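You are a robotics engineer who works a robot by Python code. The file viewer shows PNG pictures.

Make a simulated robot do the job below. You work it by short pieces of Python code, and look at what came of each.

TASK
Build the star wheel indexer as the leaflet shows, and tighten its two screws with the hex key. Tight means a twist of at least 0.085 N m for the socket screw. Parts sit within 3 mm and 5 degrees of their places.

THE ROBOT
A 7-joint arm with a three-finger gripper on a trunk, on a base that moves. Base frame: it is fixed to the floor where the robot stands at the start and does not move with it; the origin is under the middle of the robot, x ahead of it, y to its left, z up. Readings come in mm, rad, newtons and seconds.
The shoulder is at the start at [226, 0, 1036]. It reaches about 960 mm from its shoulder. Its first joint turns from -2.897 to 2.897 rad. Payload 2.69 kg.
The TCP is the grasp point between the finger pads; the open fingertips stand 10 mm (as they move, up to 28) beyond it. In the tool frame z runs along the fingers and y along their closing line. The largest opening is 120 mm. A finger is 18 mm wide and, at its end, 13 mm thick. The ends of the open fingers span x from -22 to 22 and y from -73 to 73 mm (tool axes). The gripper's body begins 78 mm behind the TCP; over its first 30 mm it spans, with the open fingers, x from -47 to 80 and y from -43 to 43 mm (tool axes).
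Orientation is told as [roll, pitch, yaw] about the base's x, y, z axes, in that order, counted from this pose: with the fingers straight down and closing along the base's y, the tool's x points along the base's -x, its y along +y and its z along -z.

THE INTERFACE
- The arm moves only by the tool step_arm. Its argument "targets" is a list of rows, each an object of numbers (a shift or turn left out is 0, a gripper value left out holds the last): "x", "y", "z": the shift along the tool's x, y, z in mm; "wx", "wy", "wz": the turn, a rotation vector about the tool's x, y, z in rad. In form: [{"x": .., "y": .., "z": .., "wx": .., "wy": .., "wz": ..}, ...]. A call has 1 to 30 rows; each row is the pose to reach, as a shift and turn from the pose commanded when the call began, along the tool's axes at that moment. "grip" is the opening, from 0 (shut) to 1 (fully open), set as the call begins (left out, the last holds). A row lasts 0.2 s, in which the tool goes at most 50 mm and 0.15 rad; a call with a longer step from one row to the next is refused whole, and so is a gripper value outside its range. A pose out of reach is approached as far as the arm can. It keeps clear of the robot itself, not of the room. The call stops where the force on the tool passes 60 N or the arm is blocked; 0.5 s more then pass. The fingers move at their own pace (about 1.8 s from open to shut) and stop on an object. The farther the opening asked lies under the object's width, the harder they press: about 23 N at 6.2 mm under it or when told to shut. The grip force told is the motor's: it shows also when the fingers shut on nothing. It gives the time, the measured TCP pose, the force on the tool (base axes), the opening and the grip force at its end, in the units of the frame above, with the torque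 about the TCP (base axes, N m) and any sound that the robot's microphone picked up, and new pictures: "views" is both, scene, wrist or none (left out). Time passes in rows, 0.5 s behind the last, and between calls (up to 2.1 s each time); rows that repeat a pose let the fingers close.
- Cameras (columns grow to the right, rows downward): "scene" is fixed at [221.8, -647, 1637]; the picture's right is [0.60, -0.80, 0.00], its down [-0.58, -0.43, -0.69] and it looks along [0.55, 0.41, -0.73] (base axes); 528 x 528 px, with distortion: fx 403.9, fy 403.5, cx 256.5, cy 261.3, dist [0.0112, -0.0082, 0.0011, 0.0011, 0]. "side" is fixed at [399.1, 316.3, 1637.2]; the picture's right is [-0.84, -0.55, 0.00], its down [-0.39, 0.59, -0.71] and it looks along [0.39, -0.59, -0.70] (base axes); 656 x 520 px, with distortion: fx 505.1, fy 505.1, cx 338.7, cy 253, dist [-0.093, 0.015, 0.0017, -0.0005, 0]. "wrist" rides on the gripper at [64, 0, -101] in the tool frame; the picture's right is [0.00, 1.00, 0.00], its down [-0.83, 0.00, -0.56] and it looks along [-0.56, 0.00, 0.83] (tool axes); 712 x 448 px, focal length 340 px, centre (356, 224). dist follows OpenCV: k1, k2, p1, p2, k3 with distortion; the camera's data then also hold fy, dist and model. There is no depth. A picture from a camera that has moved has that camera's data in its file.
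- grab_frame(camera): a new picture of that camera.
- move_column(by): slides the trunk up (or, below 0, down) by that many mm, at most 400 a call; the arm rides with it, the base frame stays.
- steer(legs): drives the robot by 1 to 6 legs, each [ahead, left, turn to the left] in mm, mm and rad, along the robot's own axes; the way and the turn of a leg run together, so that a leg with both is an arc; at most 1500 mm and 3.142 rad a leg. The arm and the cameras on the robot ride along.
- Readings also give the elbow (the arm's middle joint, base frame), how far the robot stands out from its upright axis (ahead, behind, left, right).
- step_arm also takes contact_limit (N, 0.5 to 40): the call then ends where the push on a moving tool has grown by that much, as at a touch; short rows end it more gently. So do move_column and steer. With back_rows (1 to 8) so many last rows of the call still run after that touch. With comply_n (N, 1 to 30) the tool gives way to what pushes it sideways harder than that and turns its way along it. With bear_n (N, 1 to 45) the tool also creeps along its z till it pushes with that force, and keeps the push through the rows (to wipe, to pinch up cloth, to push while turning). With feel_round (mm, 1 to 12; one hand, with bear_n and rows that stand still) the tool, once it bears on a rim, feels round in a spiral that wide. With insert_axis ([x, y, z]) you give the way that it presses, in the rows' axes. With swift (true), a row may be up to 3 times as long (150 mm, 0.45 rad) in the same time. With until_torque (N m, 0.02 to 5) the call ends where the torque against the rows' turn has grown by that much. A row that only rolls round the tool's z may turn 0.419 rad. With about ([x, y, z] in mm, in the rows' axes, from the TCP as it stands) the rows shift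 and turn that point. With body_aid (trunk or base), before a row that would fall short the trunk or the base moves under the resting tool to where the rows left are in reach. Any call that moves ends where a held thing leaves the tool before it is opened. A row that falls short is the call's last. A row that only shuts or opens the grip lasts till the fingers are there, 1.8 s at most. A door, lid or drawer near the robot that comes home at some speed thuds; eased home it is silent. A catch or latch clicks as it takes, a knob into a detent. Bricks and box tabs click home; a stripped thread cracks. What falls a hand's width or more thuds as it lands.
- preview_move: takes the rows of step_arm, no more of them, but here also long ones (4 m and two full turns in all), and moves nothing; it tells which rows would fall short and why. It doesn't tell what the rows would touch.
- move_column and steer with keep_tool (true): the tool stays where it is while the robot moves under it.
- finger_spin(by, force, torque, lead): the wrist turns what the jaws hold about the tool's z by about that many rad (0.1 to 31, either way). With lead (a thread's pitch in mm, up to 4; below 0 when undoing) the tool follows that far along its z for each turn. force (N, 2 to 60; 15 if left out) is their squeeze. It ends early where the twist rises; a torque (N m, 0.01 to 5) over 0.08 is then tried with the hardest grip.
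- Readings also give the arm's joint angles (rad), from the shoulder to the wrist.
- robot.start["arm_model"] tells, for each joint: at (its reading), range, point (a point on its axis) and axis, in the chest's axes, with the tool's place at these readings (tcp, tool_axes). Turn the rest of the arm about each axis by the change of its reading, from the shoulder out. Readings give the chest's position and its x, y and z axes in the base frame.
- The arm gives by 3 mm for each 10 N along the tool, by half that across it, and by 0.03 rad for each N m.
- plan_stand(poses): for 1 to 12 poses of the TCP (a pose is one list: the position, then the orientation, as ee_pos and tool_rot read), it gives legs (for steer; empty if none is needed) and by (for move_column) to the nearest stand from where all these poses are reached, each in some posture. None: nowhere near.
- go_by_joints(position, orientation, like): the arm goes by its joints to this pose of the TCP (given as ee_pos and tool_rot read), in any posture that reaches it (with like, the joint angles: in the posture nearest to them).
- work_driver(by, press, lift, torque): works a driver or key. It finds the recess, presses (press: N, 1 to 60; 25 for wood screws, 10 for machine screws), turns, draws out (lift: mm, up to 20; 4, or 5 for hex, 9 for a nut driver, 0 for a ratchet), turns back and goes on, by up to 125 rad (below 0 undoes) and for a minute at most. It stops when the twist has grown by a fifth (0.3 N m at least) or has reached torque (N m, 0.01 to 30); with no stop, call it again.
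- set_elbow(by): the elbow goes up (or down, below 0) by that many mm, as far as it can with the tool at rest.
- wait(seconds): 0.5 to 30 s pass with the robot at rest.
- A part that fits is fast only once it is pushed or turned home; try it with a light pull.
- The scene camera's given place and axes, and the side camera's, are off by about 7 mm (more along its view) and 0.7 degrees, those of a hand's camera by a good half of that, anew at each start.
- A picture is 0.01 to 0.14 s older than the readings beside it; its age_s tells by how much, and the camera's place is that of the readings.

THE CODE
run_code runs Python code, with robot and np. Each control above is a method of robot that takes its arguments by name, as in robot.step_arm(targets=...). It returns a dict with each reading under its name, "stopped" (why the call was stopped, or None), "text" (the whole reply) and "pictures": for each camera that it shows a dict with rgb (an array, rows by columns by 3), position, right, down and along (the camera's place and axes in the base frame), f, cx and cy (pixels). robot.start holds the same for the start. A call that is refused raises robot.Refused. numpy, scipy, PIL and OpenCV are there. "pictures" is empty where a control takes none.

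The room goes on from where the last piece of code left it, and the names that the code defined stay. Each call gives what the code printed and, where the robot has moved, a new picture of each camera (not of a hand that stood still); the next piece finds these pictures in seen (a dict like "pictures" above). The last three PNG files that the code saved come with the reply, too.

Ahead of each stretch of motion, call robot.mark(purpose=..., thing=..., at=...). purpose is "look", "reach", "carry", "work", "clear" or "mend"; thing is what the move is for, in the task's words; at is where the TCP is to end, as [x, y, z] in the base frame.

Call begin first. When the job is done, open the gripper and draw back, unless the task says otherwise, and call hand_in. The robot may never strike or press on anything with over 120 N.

Request:
begin()

```text
The code runs in /workdir/runs/start0.
time_s: 0.0
ee_pos: [515.3, 128.0, 1106.6]
tool_rot: [0.001, 0.0, 0.001]
force: [0.5, 0.2, -0.8]
ft_torque: [0.02, -0.02, 0.01]
width: 119.8
gripper_force: 0.1
joint angles: [-1.573, 1.955, 0.887, 2.03, -2.262, -1.937, -0.731]
elbow: [252.6, 326.5, 1190.8]
trunk travel left (down, up): [-613.0, 0.0]
robot x, y, heading: [-1.4, 1.8, 0.0]
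stands out: [566.0, 306.0, 402.0, 306.0]
chest position: [126.4, -1.0, 1035.5]
chest axes: [[1.0, 0.0, 0.0], [0.0, 1.0, 0.0], [0.0, 0.0, 1.0]]
at 0 s; pictures: scene, wrist, side
```

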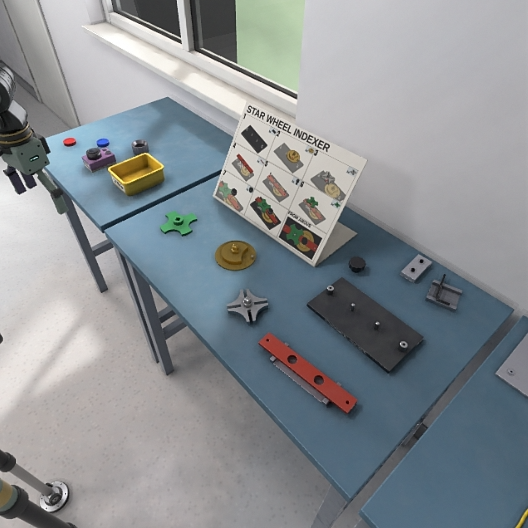

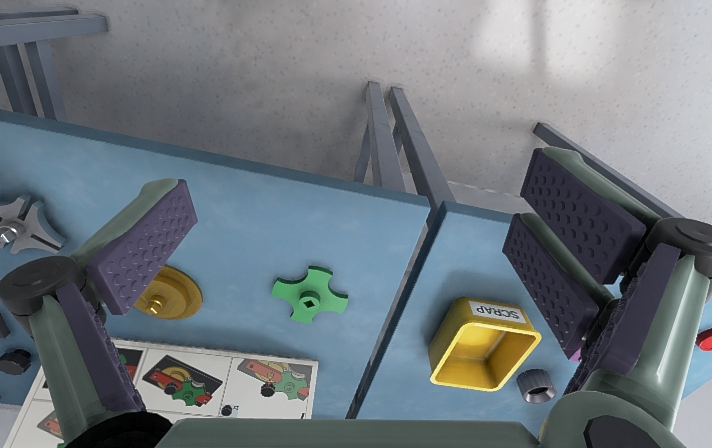

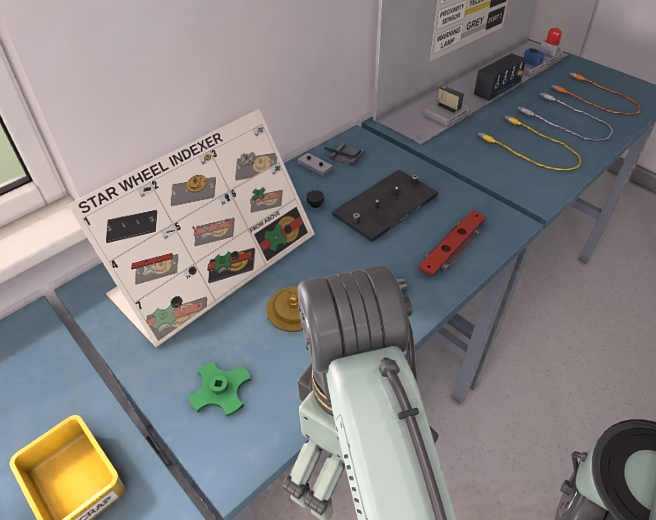

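```python
import numpy as np, cv2
from PIL import Image
print(robot.start.keys())
for k,v in robot.start.items():
    if k not in ('pictures','text'): print(k, v)
for c,p in robot.start['pictures'].items():
    print(c, {k:(v if k!='rgb' else v.shape) for k,v in p.items()})
def crop(img,box,s,name):
    im=Image.fromarray(img).crop(box); im=im.resize((int(im.width*s),int(im.height*s)),Image.LANCZOS); im.save(name)
P=robot.start['pictures']
crop(P['scene']['rgb'],(200,90,380,270),6,'a.png')
crop(P['side']['rgb'],(60,100,330,350),4.5,'b.png')
crop(P['scene']['rgb'],(210,230,480,430),4.5,'c.png')
print([m for m in dir(robot) if not m.startswith('_')])
```

```text
dict_keys(['stopped', 'text', 'time_s', 'ee_pos', 'tool_rot', 'force', 'ft_torque', 'width', 'gripper_force', 'joint angles', 'elbow', 'trunk travel left (down, up)', 'robot x, y, heading', 'stands out', 'chest position', 'chest axes', 'pictures', 'arm_model'])
stopped None
time_s 0.0
ee_pos [515.3, 128.0, 1106.6]
tool_rot [0.001, 0.0, 0.001]
force [0.5, 0.2, -0.8]
ft_torque [0.02, -0.02, 0.01]
width 119.8
gripper_force 0.1
joint angles [-1.573, 1.955, 0.887, 2.03, -2.262, -1.937, -0.731]
elbow [252.6, 326.5, 1190.8]
trunk travel left (down, up) [-613.0, 0.0]
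robot x, y, heading [-1.4, 1.8, 0.0]
stands out [566.0, 306.0, 402.0, 306.0]
chest position [126.4, -1.0, 1035.5]
chest axes [[1.0, 0.0, 0.0], [0.0, 1.0, 0.0], [0.0, 0.0, 1.0]]
arm_model {'at': [-1.57237, 1.95477, 0.88628, 2.03069, -2.26264, -1.93784, -0.73042], 'range': [[-2.86234, 2.86234], [-1.15192, 2.16421], [-2.56563, 2.56563], [0.03491, 2.56563], [-2.86234, 2.86234], [-2.00713, 2.00713], [-3.00197, 3.00197]], 'point': [[100.0, 0.0, 100.0], [100.0, 0.0, 0.0], [99.9, 100.1, 40.5], [126.9, 325.5, 155.6], [219.0, 279.3, 217.9], [389.2, 126.9, 305.8], [389.3, 126.9, 235.8]], 'axis': [[0.0, 0.0, -1.0], [1.0, 0.0015, 0.0], [-0.0014, 0.9272, 0.3747], [0.6318, 0.2912, -0.7183], [0.6952, -0.6228, 0.359], [-0.6671, -0.745, -0.0006], [0.0005, 0.0004, -1.0]], 'slides': [False, False, False, False, False, False, False], 'tcp': [389.3, 127.0, 70.4], 'tool_axes': [[-1.0, -0.0002, -0.0005], [-0.0002, 1.0, 0.0004], [0.0005, 0.0004, -1.0]]}
scene {'position': array([ 221.8, -647. , 1637. ]), 'right': array([ 0.5969, -0.8023,  0.    ]), 'down': array([-0.5826, -0.4334, -0.6876]), 'along': array([ 0.5517,  0.4104, -0.7261]), 'f': 403.9, 'cx': 256.5, 'cy': 261.3, 'fy': 403.5, 'dist': array([ 0.0112, -0.0082,  0.0011,  0.0011,  0.    ]), 'model': 'radial', 'age_s': 0.026, 'rgb': (528, 528, 3)}
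wrist {'position': array([ 452.7,  125.9, 1207.1]), 'right': array([-0.0048,  1.    ,  0.0016]), 'down': array([0.8306, 0.0031, 0.5568]), 'along': array([ 0.5568,  0.004 , -0.8306]), 'f': 339.6, 'cx': 356.0, 'cy': 224.0, 'age_s': 0.034, 'rgb': (448, 712, 3)}
side {'position': array([ 399.1,  316.3, 1637.2]), 'right': array([-0.8353, -0.5498,  0.    ]), 'down': array([-0.3871,  0.5881, -0.7102]), 'along': array([ 0.3905, -0.5932, -0.704 ]), 'f': 505.1, 'cx': 338.7, 'cy': 253.0, 'fy': 505.1, 'dist': array([-0.093 ,  0.015 ,  0.0017, -0.0005,  0.    ]), 'model': 'radial', 'age_s': 0.034, 'rgb': (520, 656, 3)}
['Refused', 'start']
at 0 s; pictures: a.png, b.png, c.png
```

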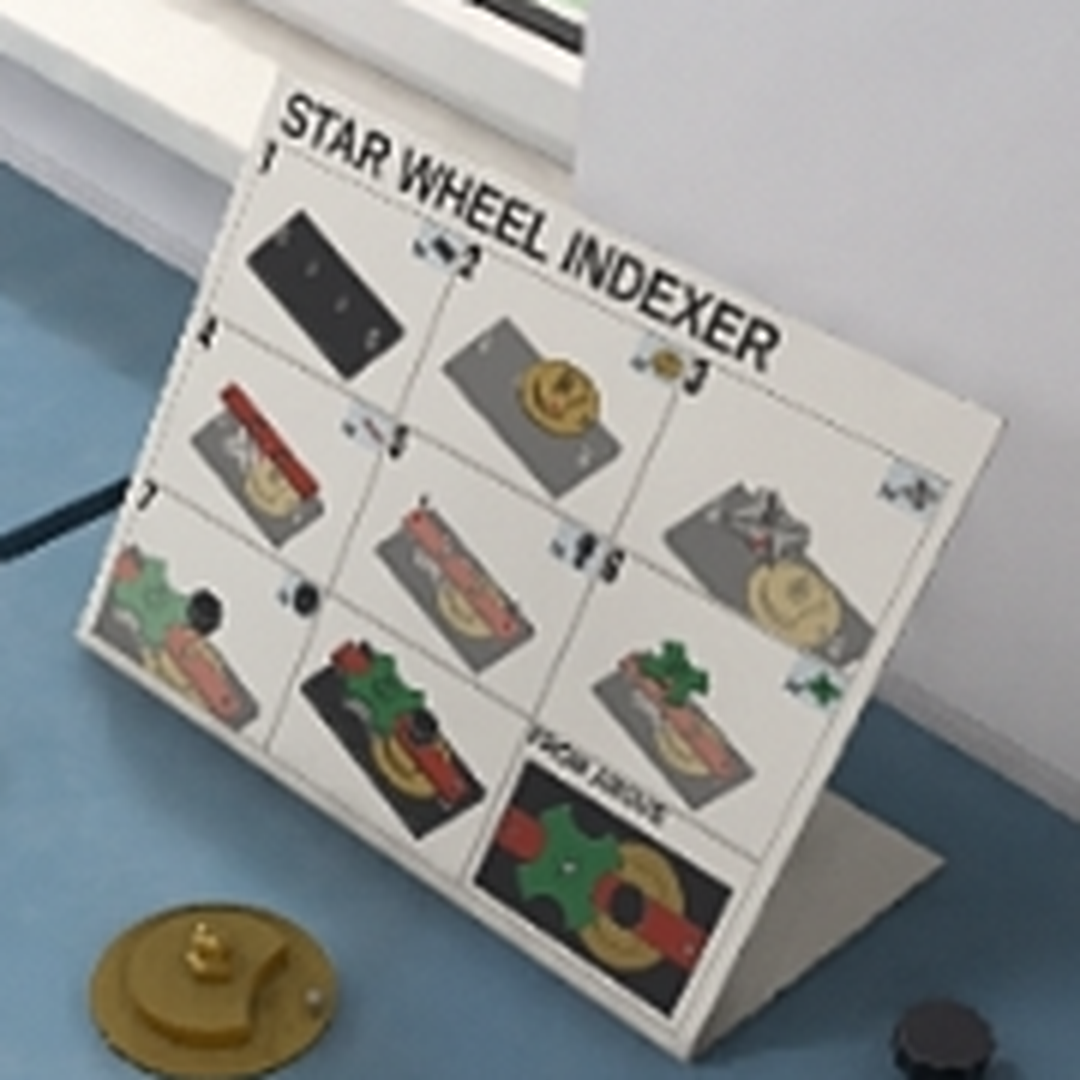

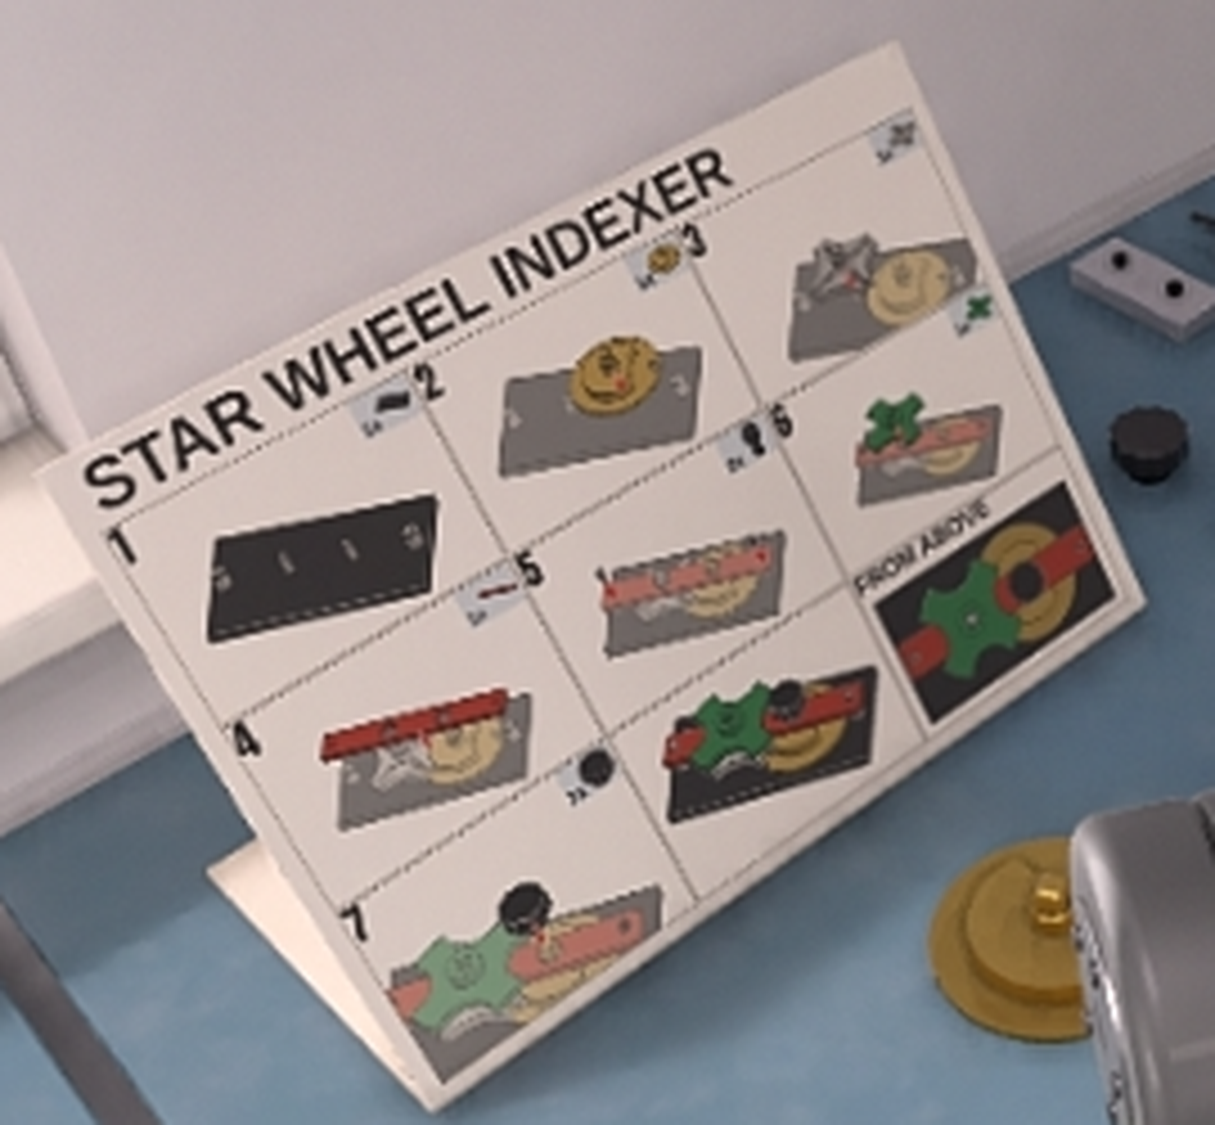

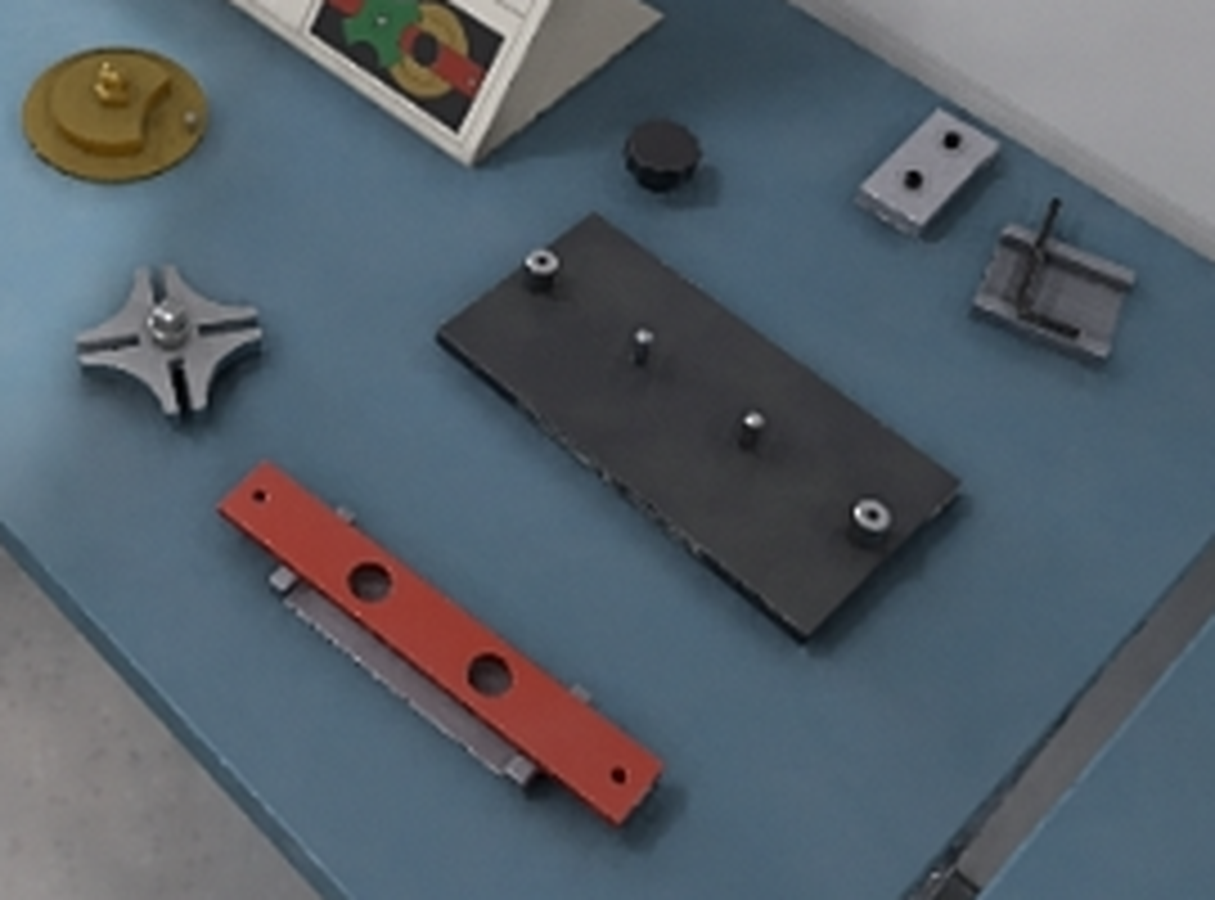

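```python
def avg(cam,n=8):
    fr=[]
    for i in range(n):
        r=robot.grab_frame(camera=cam)
        p=r['pictures'][cam]; fr.append(p['rgb'].astype(np.float32))
    q=dict(p); q['rgb']=np.clip(np.mean(fr,0),0,255).round().astype(np.uint8); q['f32']=np.mean(fr,0)
    return q,r
S0,r=avg('scene'); D0,r=avg('side'); W0,r=avg('wrist')
print(r['text'])
crop(S0['rgb'],(390,240,480,320),12,'a.png')
crop(D0['rgb'],(285,125,385,215),11,'b.png')
crop(W0['rgb'],(0,250,360,448),3.5,'c.png')
```

```text
taken
at 0 s; pictures: a.png, b.png, c.png
```

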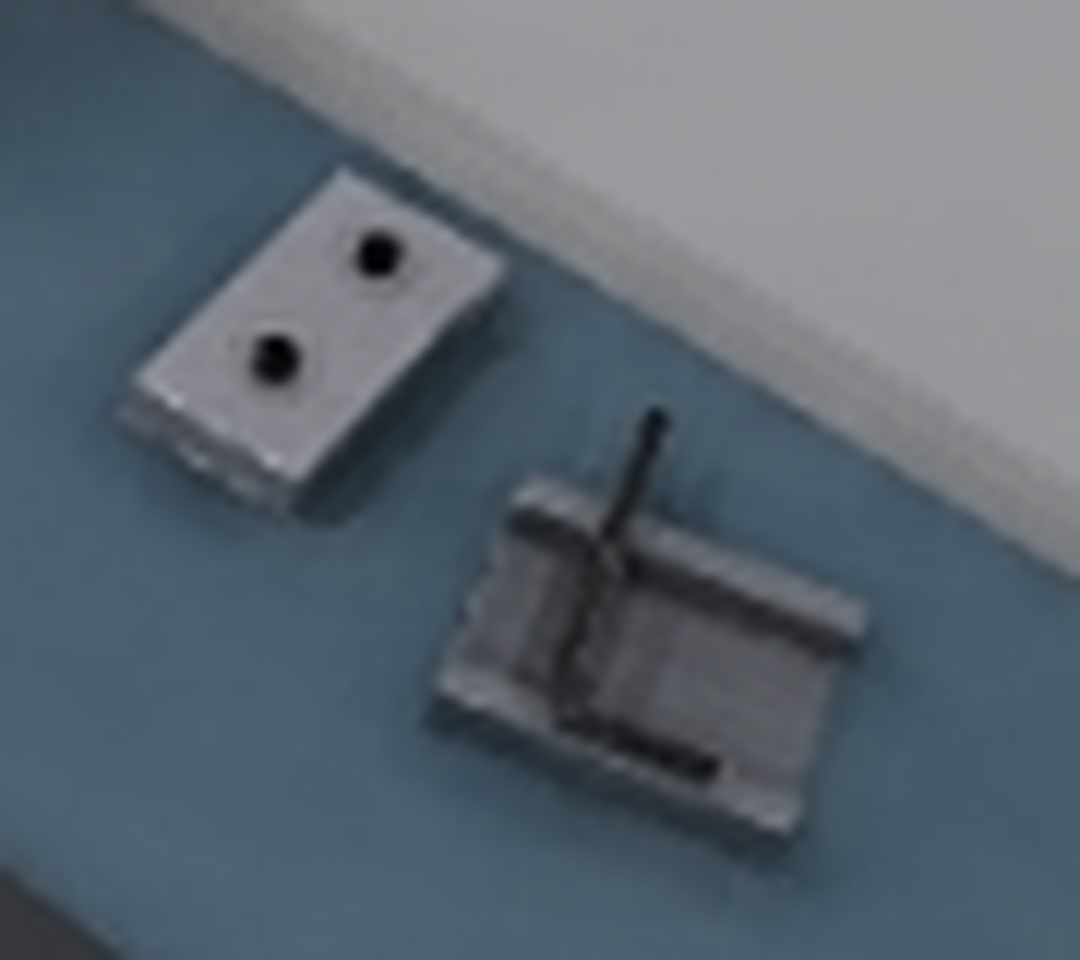

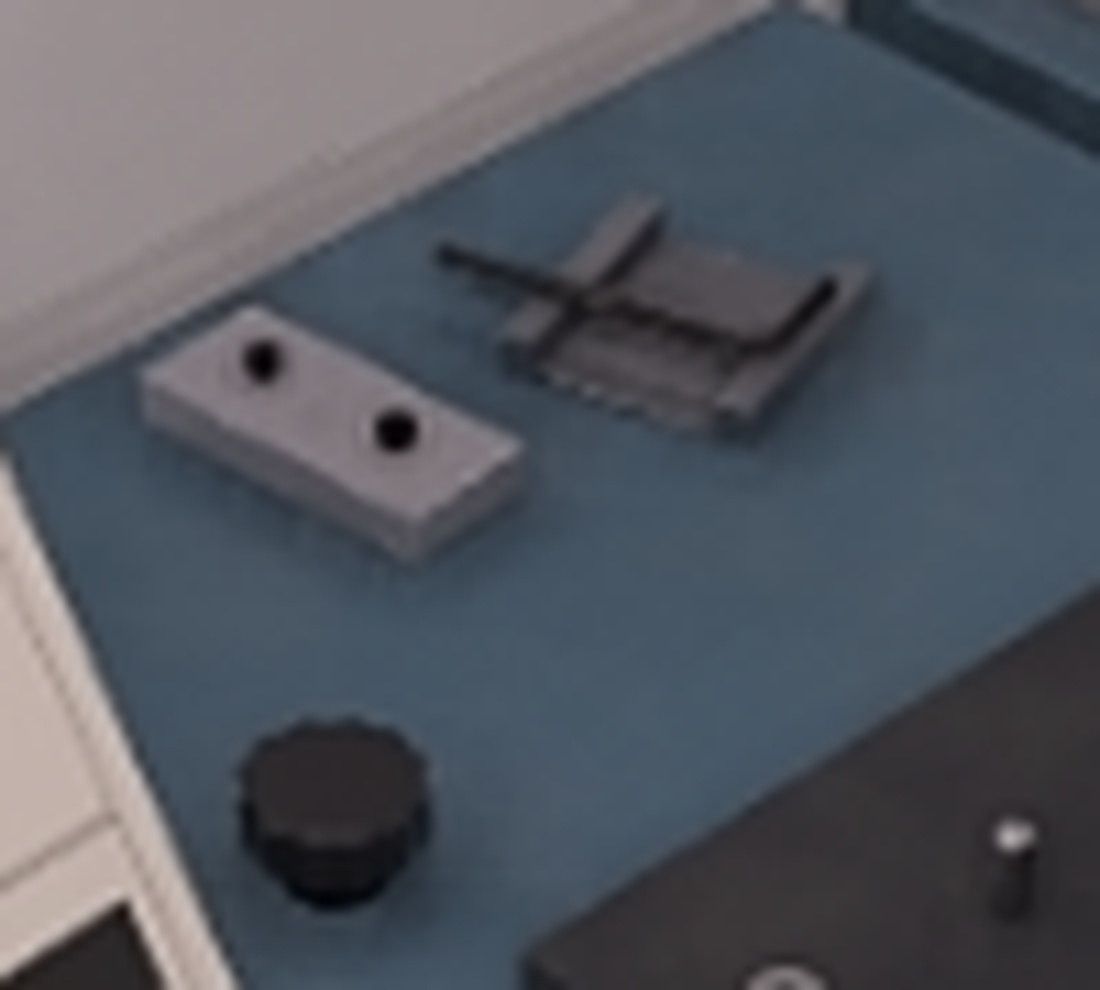

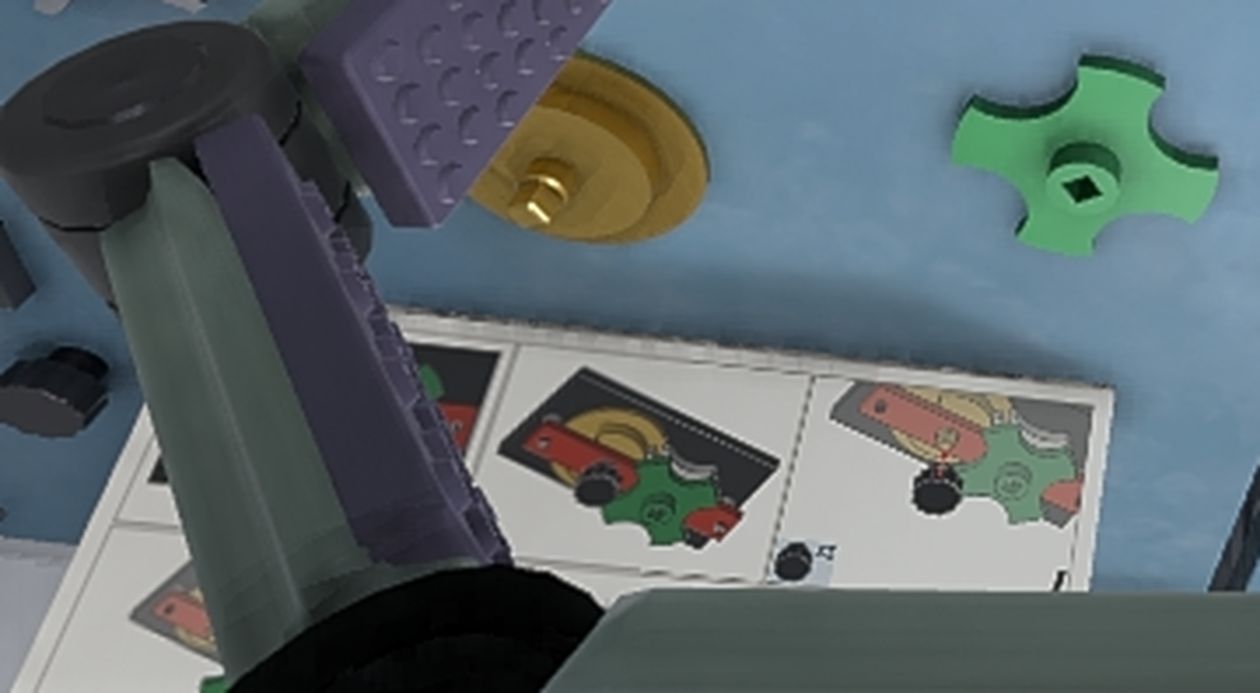

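```python
from PIL import ImageDraw
def cropg(img,box,s,name,step=10,pts=None,gain=1.0,gamma=1.0):
    a=img.astype(np.float32)
    a=255*np.clip(a*gain/255,0,1)**gamma
    im=Image.fromarray(a.astype(np.uint8)).crop(box); im=im.resize((int(round(im.width*s)),int(round(im.height*s))),Image.BICUBIC)
    d=ImageDraw.Draw(im)
    if step:
        for x in range((box[0]//step+1)*step,box[2],step):
            X=(x+0.5-box[0])*s; d.line([(X,0),(X,8)],fill=(255,255,0)); d.text((X+2,8),str(x),fill=(255,255,0))
        for y in range((box[1]//step+1)*step,box[3],step):
            Y=(y+0.5-box[1])*s; d.line([(0,Y),(8,Y)],fill=(255,255,0)); d.text((10,Y-4),str(y),fill=(255,255,0))
    if pts is not None:
        for p in pts:
            X=(p[0]+0.5-box[0])*s; Y=(p[1]+0.5-box[1])*s
            d.ellipse([X-1.5,Y-1.5,X+1.5,Y+1.5],fill=(255,0,255))
    im.save(name); return im
cropg(S0['rgb'],(250,270,430,420),6,'a.png',gamma=0.8)
cropg(D0['rgb'],(325,160,495,285),7,'b.png',gamma=0.8)
cropg(S0['rgb'],(150,200,280,330),8,'c.png')
```

```text
at 0 s; pictures: a.png, b.png, c.png
```

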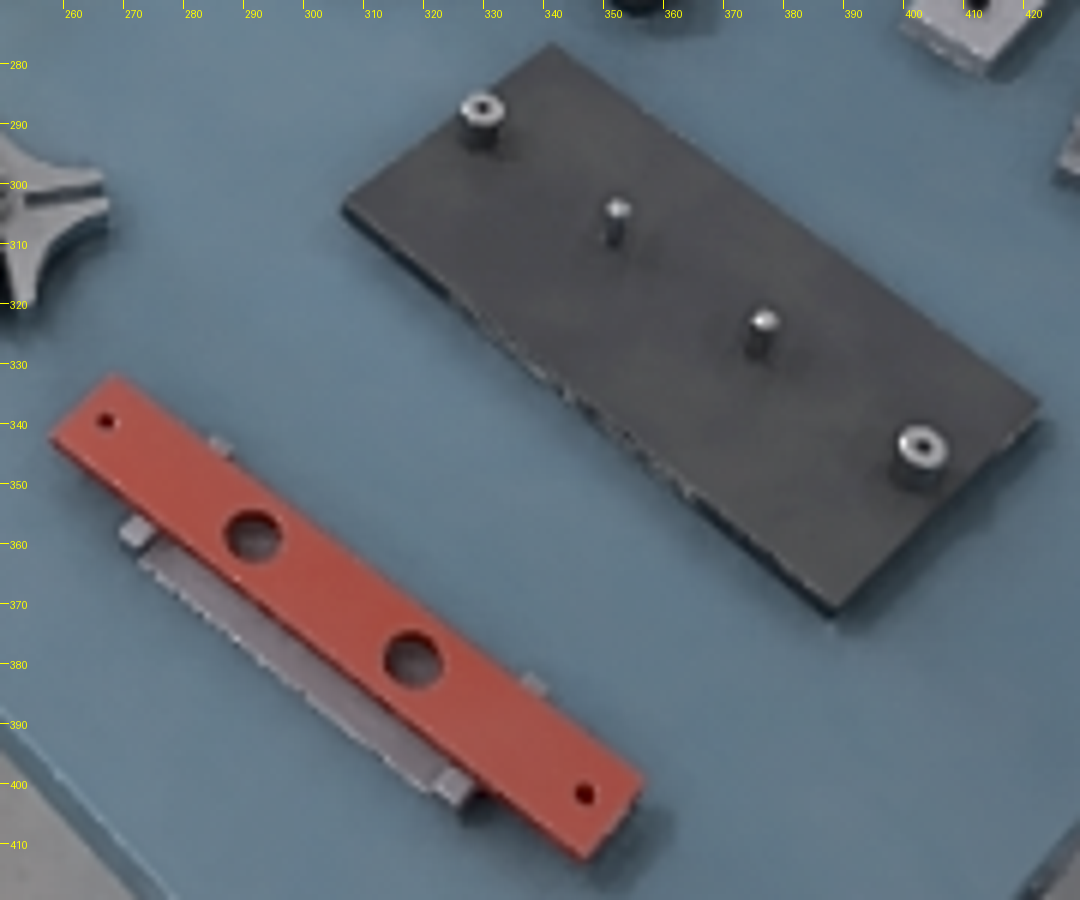

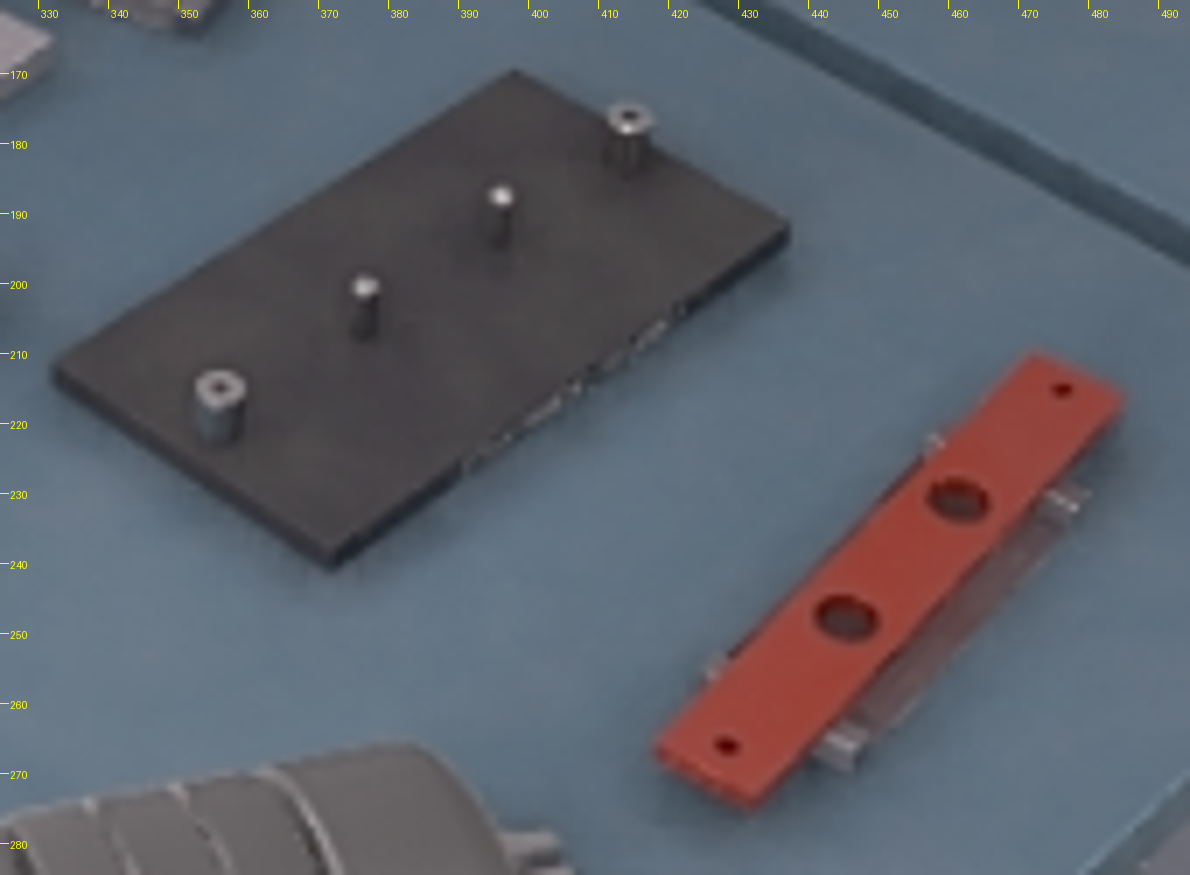

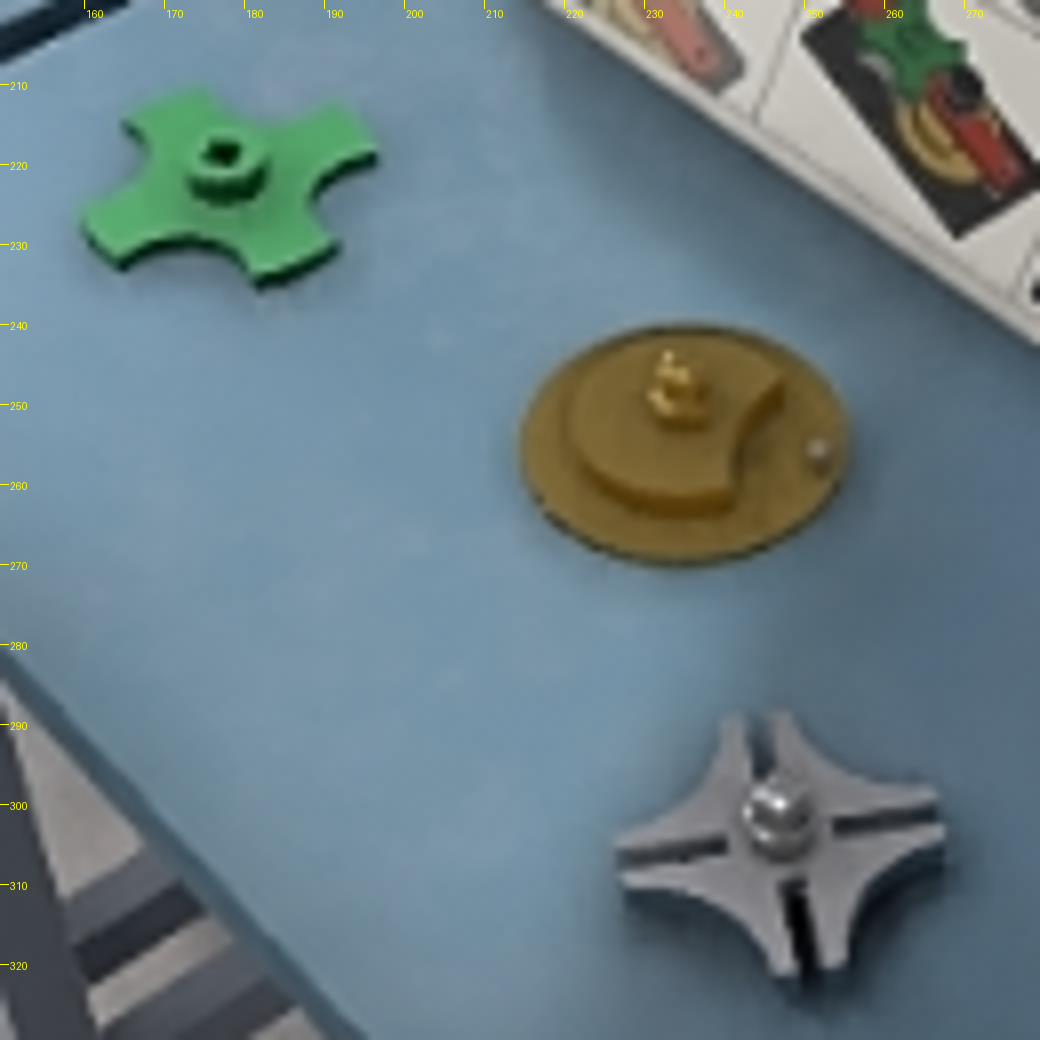

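```python
from scipy.spatial.transform import Rotation as Rot
from scipy.optimize import least_squares
def camR(c): 
    R=np.array([c['right'],c['down'],c['along']],float); U,_,V=np.linalg.svd(R); return U@V
def Kof(c): return np.array([[c['f'],0,c['cx']],[0,c.get('fy',c['f']),c['cy']],[0,0,1.]])
def proj(c,X):
    X=np.atleast_2d(np.array(X,float)); Y=(X-c['position'])@camR(c).T
    x=Y[:,0]/Y[:,2]; y=Y[:,1]/Y[:,2]
    if 'dist' in c:
        k1,k2,p1,p2,k3=c['dist']; r2=x*x+y*y; g=1+k1*r2+k2*r2**2+k3*r2**3
        x,y=x*g+2*p1*x*y+p2*(r2+2*x*x), y*g+p1*(r2+2*y*y)+2*p2*x*y
    return np.c_[c['f']*x+c['cx'],c.get('fy',c['f'])*y+c['cy']]
def ray(c,uv):
    p=cv2.undistortPoints(np.array(uv,float).reshape(-1,1,2),Kof(c),np.array(c.get('dist',np.zeros(5)),float)).reshape(-1,2)
    d=np.c_[p,np.ones(len(p))]@camR(c); return d/np.linalg.norm(d,axis=1)[:,None]
def onz(c,uv,z):
    d=ray(c,uv); X=c['position']+d*((z-c['position'][2])/d[:,2])[:,None]; return X if len(X)>1 else X[0]
def tri(obs):
    A=np.zeros((3,3)); b=np.zeros(3)
    for c,uv in obs:
        d=ray(c,uv)[0]; M=np.eye(3)-np.outer(d,d); A+=M; b+=M@c['position']
    X=np.linalg.solve(A,b); return X,[np.round(proj(c,X)[0]-uv,1) for c,uv in obs]
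def un(box,s,X,Y): return (box[0]+X/s-0.5, box[1]+Y/s-0.5)
a=lambda X,Y: un((250,270),6,X,Y); b=lambda X,Y: un((325,160),7,X,Y)
a2=lambda X,Y: un((390,240),12,X,Y); b2=lambda X,Y: un((285,125),11,X,Y)
c1=lambda X,Y: un((150,200),8,X,Y)
M={'postL':(a(483,107),b(220,387)),'pinL':(a(618,208),b(366,286)),'pinR':(a(765,320),b(501,195)),'postR':(a(923,446),b(630,116)),
'plFL':(a(551,42),b(52,367)),'plNL':(a(341,203),b(330,556)),'plNR':(a(833,605),b(791,223)),'plFR':(a(1043,403),b(515,68)),
'brL':(a(106,421),b(727,746)),'brHL':(a(253,536),b(846,618)),'brHR':(a(413,660),b(958,500)),'brR':(a(585,794),b(1062,390)),
'scrF':(a2(378,254),b2(262,360)),'scrN':(a2(275,359),b2(396,431)),'keyTip':(a2(658,410),b2(440,254)),'keyBend':(a2(562,714),b2(765,345)),'keyShort':(a2(718,770),b2(832,285)),
'blk1':(a2(341,168),b2(141,375)),'blk2':(a2(508,262),b2(254,304)),'blk3':(a2(292,482),b2(526,444)),'blk4':(a2(132,382),b2(412,524)),
'knob':(a(0,0),b2(334,778)),'green':(c1(222,152),(218,383.5))}
M['knob']=(un((210,230),4.5,663,145),b2(334,778))
T0={}
for k,(p,q) in M.items():
    X,e=tri([(S0,p),(D0,q)]); T0[k]=X; print(k,X.round(1),e)
print(tri([(S0,c1(222,152)),(W0,un((0,250),3.5,1081,188))]))
```

```text
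postL [ 830.5 -420.1  900.3] [array([ 2.5, -3.6]), array([2.8, 3.8])]
pinL [ 815.7 -486.9  902.9] [array([ 2.7, -3.8]), array([2.8, 3.8])]
pinR [ 801.8 -554.1  903.1] [array([ 2.9, -4.1]), array([2.8, 3.8])]
postR [ 787.1 -621.4  901.1] [array([ 3.1, -4.2]), array([2.7, 3.7])]
plFL [ 894.7 -418.9  879.8] [array([ 2.3, -3.3]), array([2.5, 3.6])]
plNL [ 772.  -393.   878.1] [array([ 2.7, -3.6]), array([3.1, 3.8])]
plNR [ 722.1 -621.1  882.8] [array([ 3.2, -4.2]), array([2.8, 3.5])]
plFR [ 845.7 -648.7  881.7] [array([ 3. , -4.2]), array([2.6, 3.7])]
brL [ 629.6 -380.5  886.7] [array([ 3. , -3.5]), array([3.3, 3.6])]
brHL [ 622.6 -448.8  887. ] [array([ 3.1, -3.9]), array([3.4, 3.6])]
brHR [ 615.4 -517.3  887.3] [array([ 3.2, -4. ]), array([3.2, 3.4])]
brR [ 608.  -585.3  887.9] [array([ 3.3, -4.3]), array([3.1, 3.3])]
scrF [1062.2 -558.8  886.9] [array([ 2.6, -3.9]), array([2.4, 4. ])]
scrN [1019.5 -552.9  886.6] [array([ 2.6, -3.9]), array([2.4, 3.9])]
keyTip [1055.1 -622.2  884.8] [array([ 2.7, -3.9]), array([2.2, 3.8])]
keyBend [ 968.4 -634.6  882.1] [array([ 3.2, -4.6]), array([2.7, 4.3])]
keyShort [ 968.7 -663.8  884.4] [array([ 2.9, -4.1]), array([2.3, 3.8])]
blk1 [1085.8 -542.2  883.6] [array([ 2.5, -3.8]), array([2.3, 3.9])]
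blk2 [1081.2 -581.7  882.8] [array([ 2.7, -4. ]), array([2.3, 4. ])]
blk3 [ 993.1 -568.6  883.2] [array([ 2.9, -4.2]), array([2.6, 4.2])]
blk4 [ 999.8 -530.7  881.7] [array([ 2.5, -3.8]), array([2.4, 3.8])]
knob [ 950.4 -430.8  895.5] [array([ 2.4, -3.6]), array([2.6, 4. ])]
green [802.6  60.4 887.8] [array([ 2. , -2.5]), array([3.4, 4.3])]
(array([797.00832715,  63.15890671, 883.22377664]), [array([ 0.2, -0.7]), array([-0.2, -1.4])])
at 0 s; pictures: none, as the robot has not moved
```

```python
sa=lambda X,Y: un((200,90),6,X,Y); sb=lambda X,Y: un((60,100),4.5,X,Y)
Ls=[sa(277,66),sa(1008,420),sa(690,1062),sa(76,634)]
Ld=[sb(34,470),sb(897,41),sb(1146,603),sb(432,1111)]
LC=[tri([(S0,p),(D0,q)])[0] for p,q in zip(Ls,Ld)]
print(np.round(LC,0), np.linalg.norm(LC[0]-LC[1]),np.linalg.norm(LC[0]-LC[3]))
def rect(c,pts,W=1400,H=1100):
    K=Kof(c); d=np.array(c.get('dist',np.zeros(5)),float)
    n=cv2.undistortPoints(np.array(pts,float).reshape(-1,1,2),K,d).reshape(-1,2)
    Hm=cv2.getPerspectiveTransform(np.float32([[0,0],[W,0],[W,H],[0,H]]),np.float32(n))
    g=np.stack(np.meshgrid(np.arange(W),np.arange(H)),-1).reshape(-1,1,2).astype(np.float64)
    q=cv2.perspectiveTransform(g,Hm).reshape(-1,2)
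    X=c['position']+np.c_[q,np.ones(len(q))]@camR(c)
    uv=proj(c,X).reshape(H,W,2).astype(np.float32)
    return cv2.remap(c['rgb'],uv[...,0],uv[...,1],cv2.INTER_CUBIC)
Image.fromarray(rect(S0,Ls)).save('a.png'); Image.fromarray(rect(D0,Ld)).save('b.png')
def ortho(c,x0,x1,y0,y1,z,s):
    # picture: up = +x, left = +y
    xs=np.arange(x1,x0,-1/s); ys=np.arange(y1,y0,-1/s)
    Y,X=np.meshgrid(ys,xs); uv=proj(c,np.c_[X.ravel(),Y.ravel(),np.full(X.size,z)]).reshape(*X.shape,2).astype(np.float32)
    return cv2.remap(c['rgb'],uv[...,0],uv[...,1],cv2.INTER_CUBIC)
Image.fromarray(ortho(S0,400,1300,-900,400,866,1.0)).save('c.png')
for n,p in {'frontL':(104,231),'frontR':(350,497),'backR':(514,309),'gold':c1(683,445),'star':c1(780,840)}.items(): print(n,onz(S0,p,866).round())
```

```text
[[1101.   41. 1129.]
 [1037. -366. 1125.]
 [ 892. -344.  871.]
 [ 956.   64.  876.]] 412.1790896476257 292.2843313955787
frontL [645. 206. 866.]
frontR [ 462. -665.  866.]
backR [1046. -789.  866.]
gold [ 791. -151.  866.]
star [ 680. -278.  866.]
at 0 s; pictures: a.png, b.png, c.png
```

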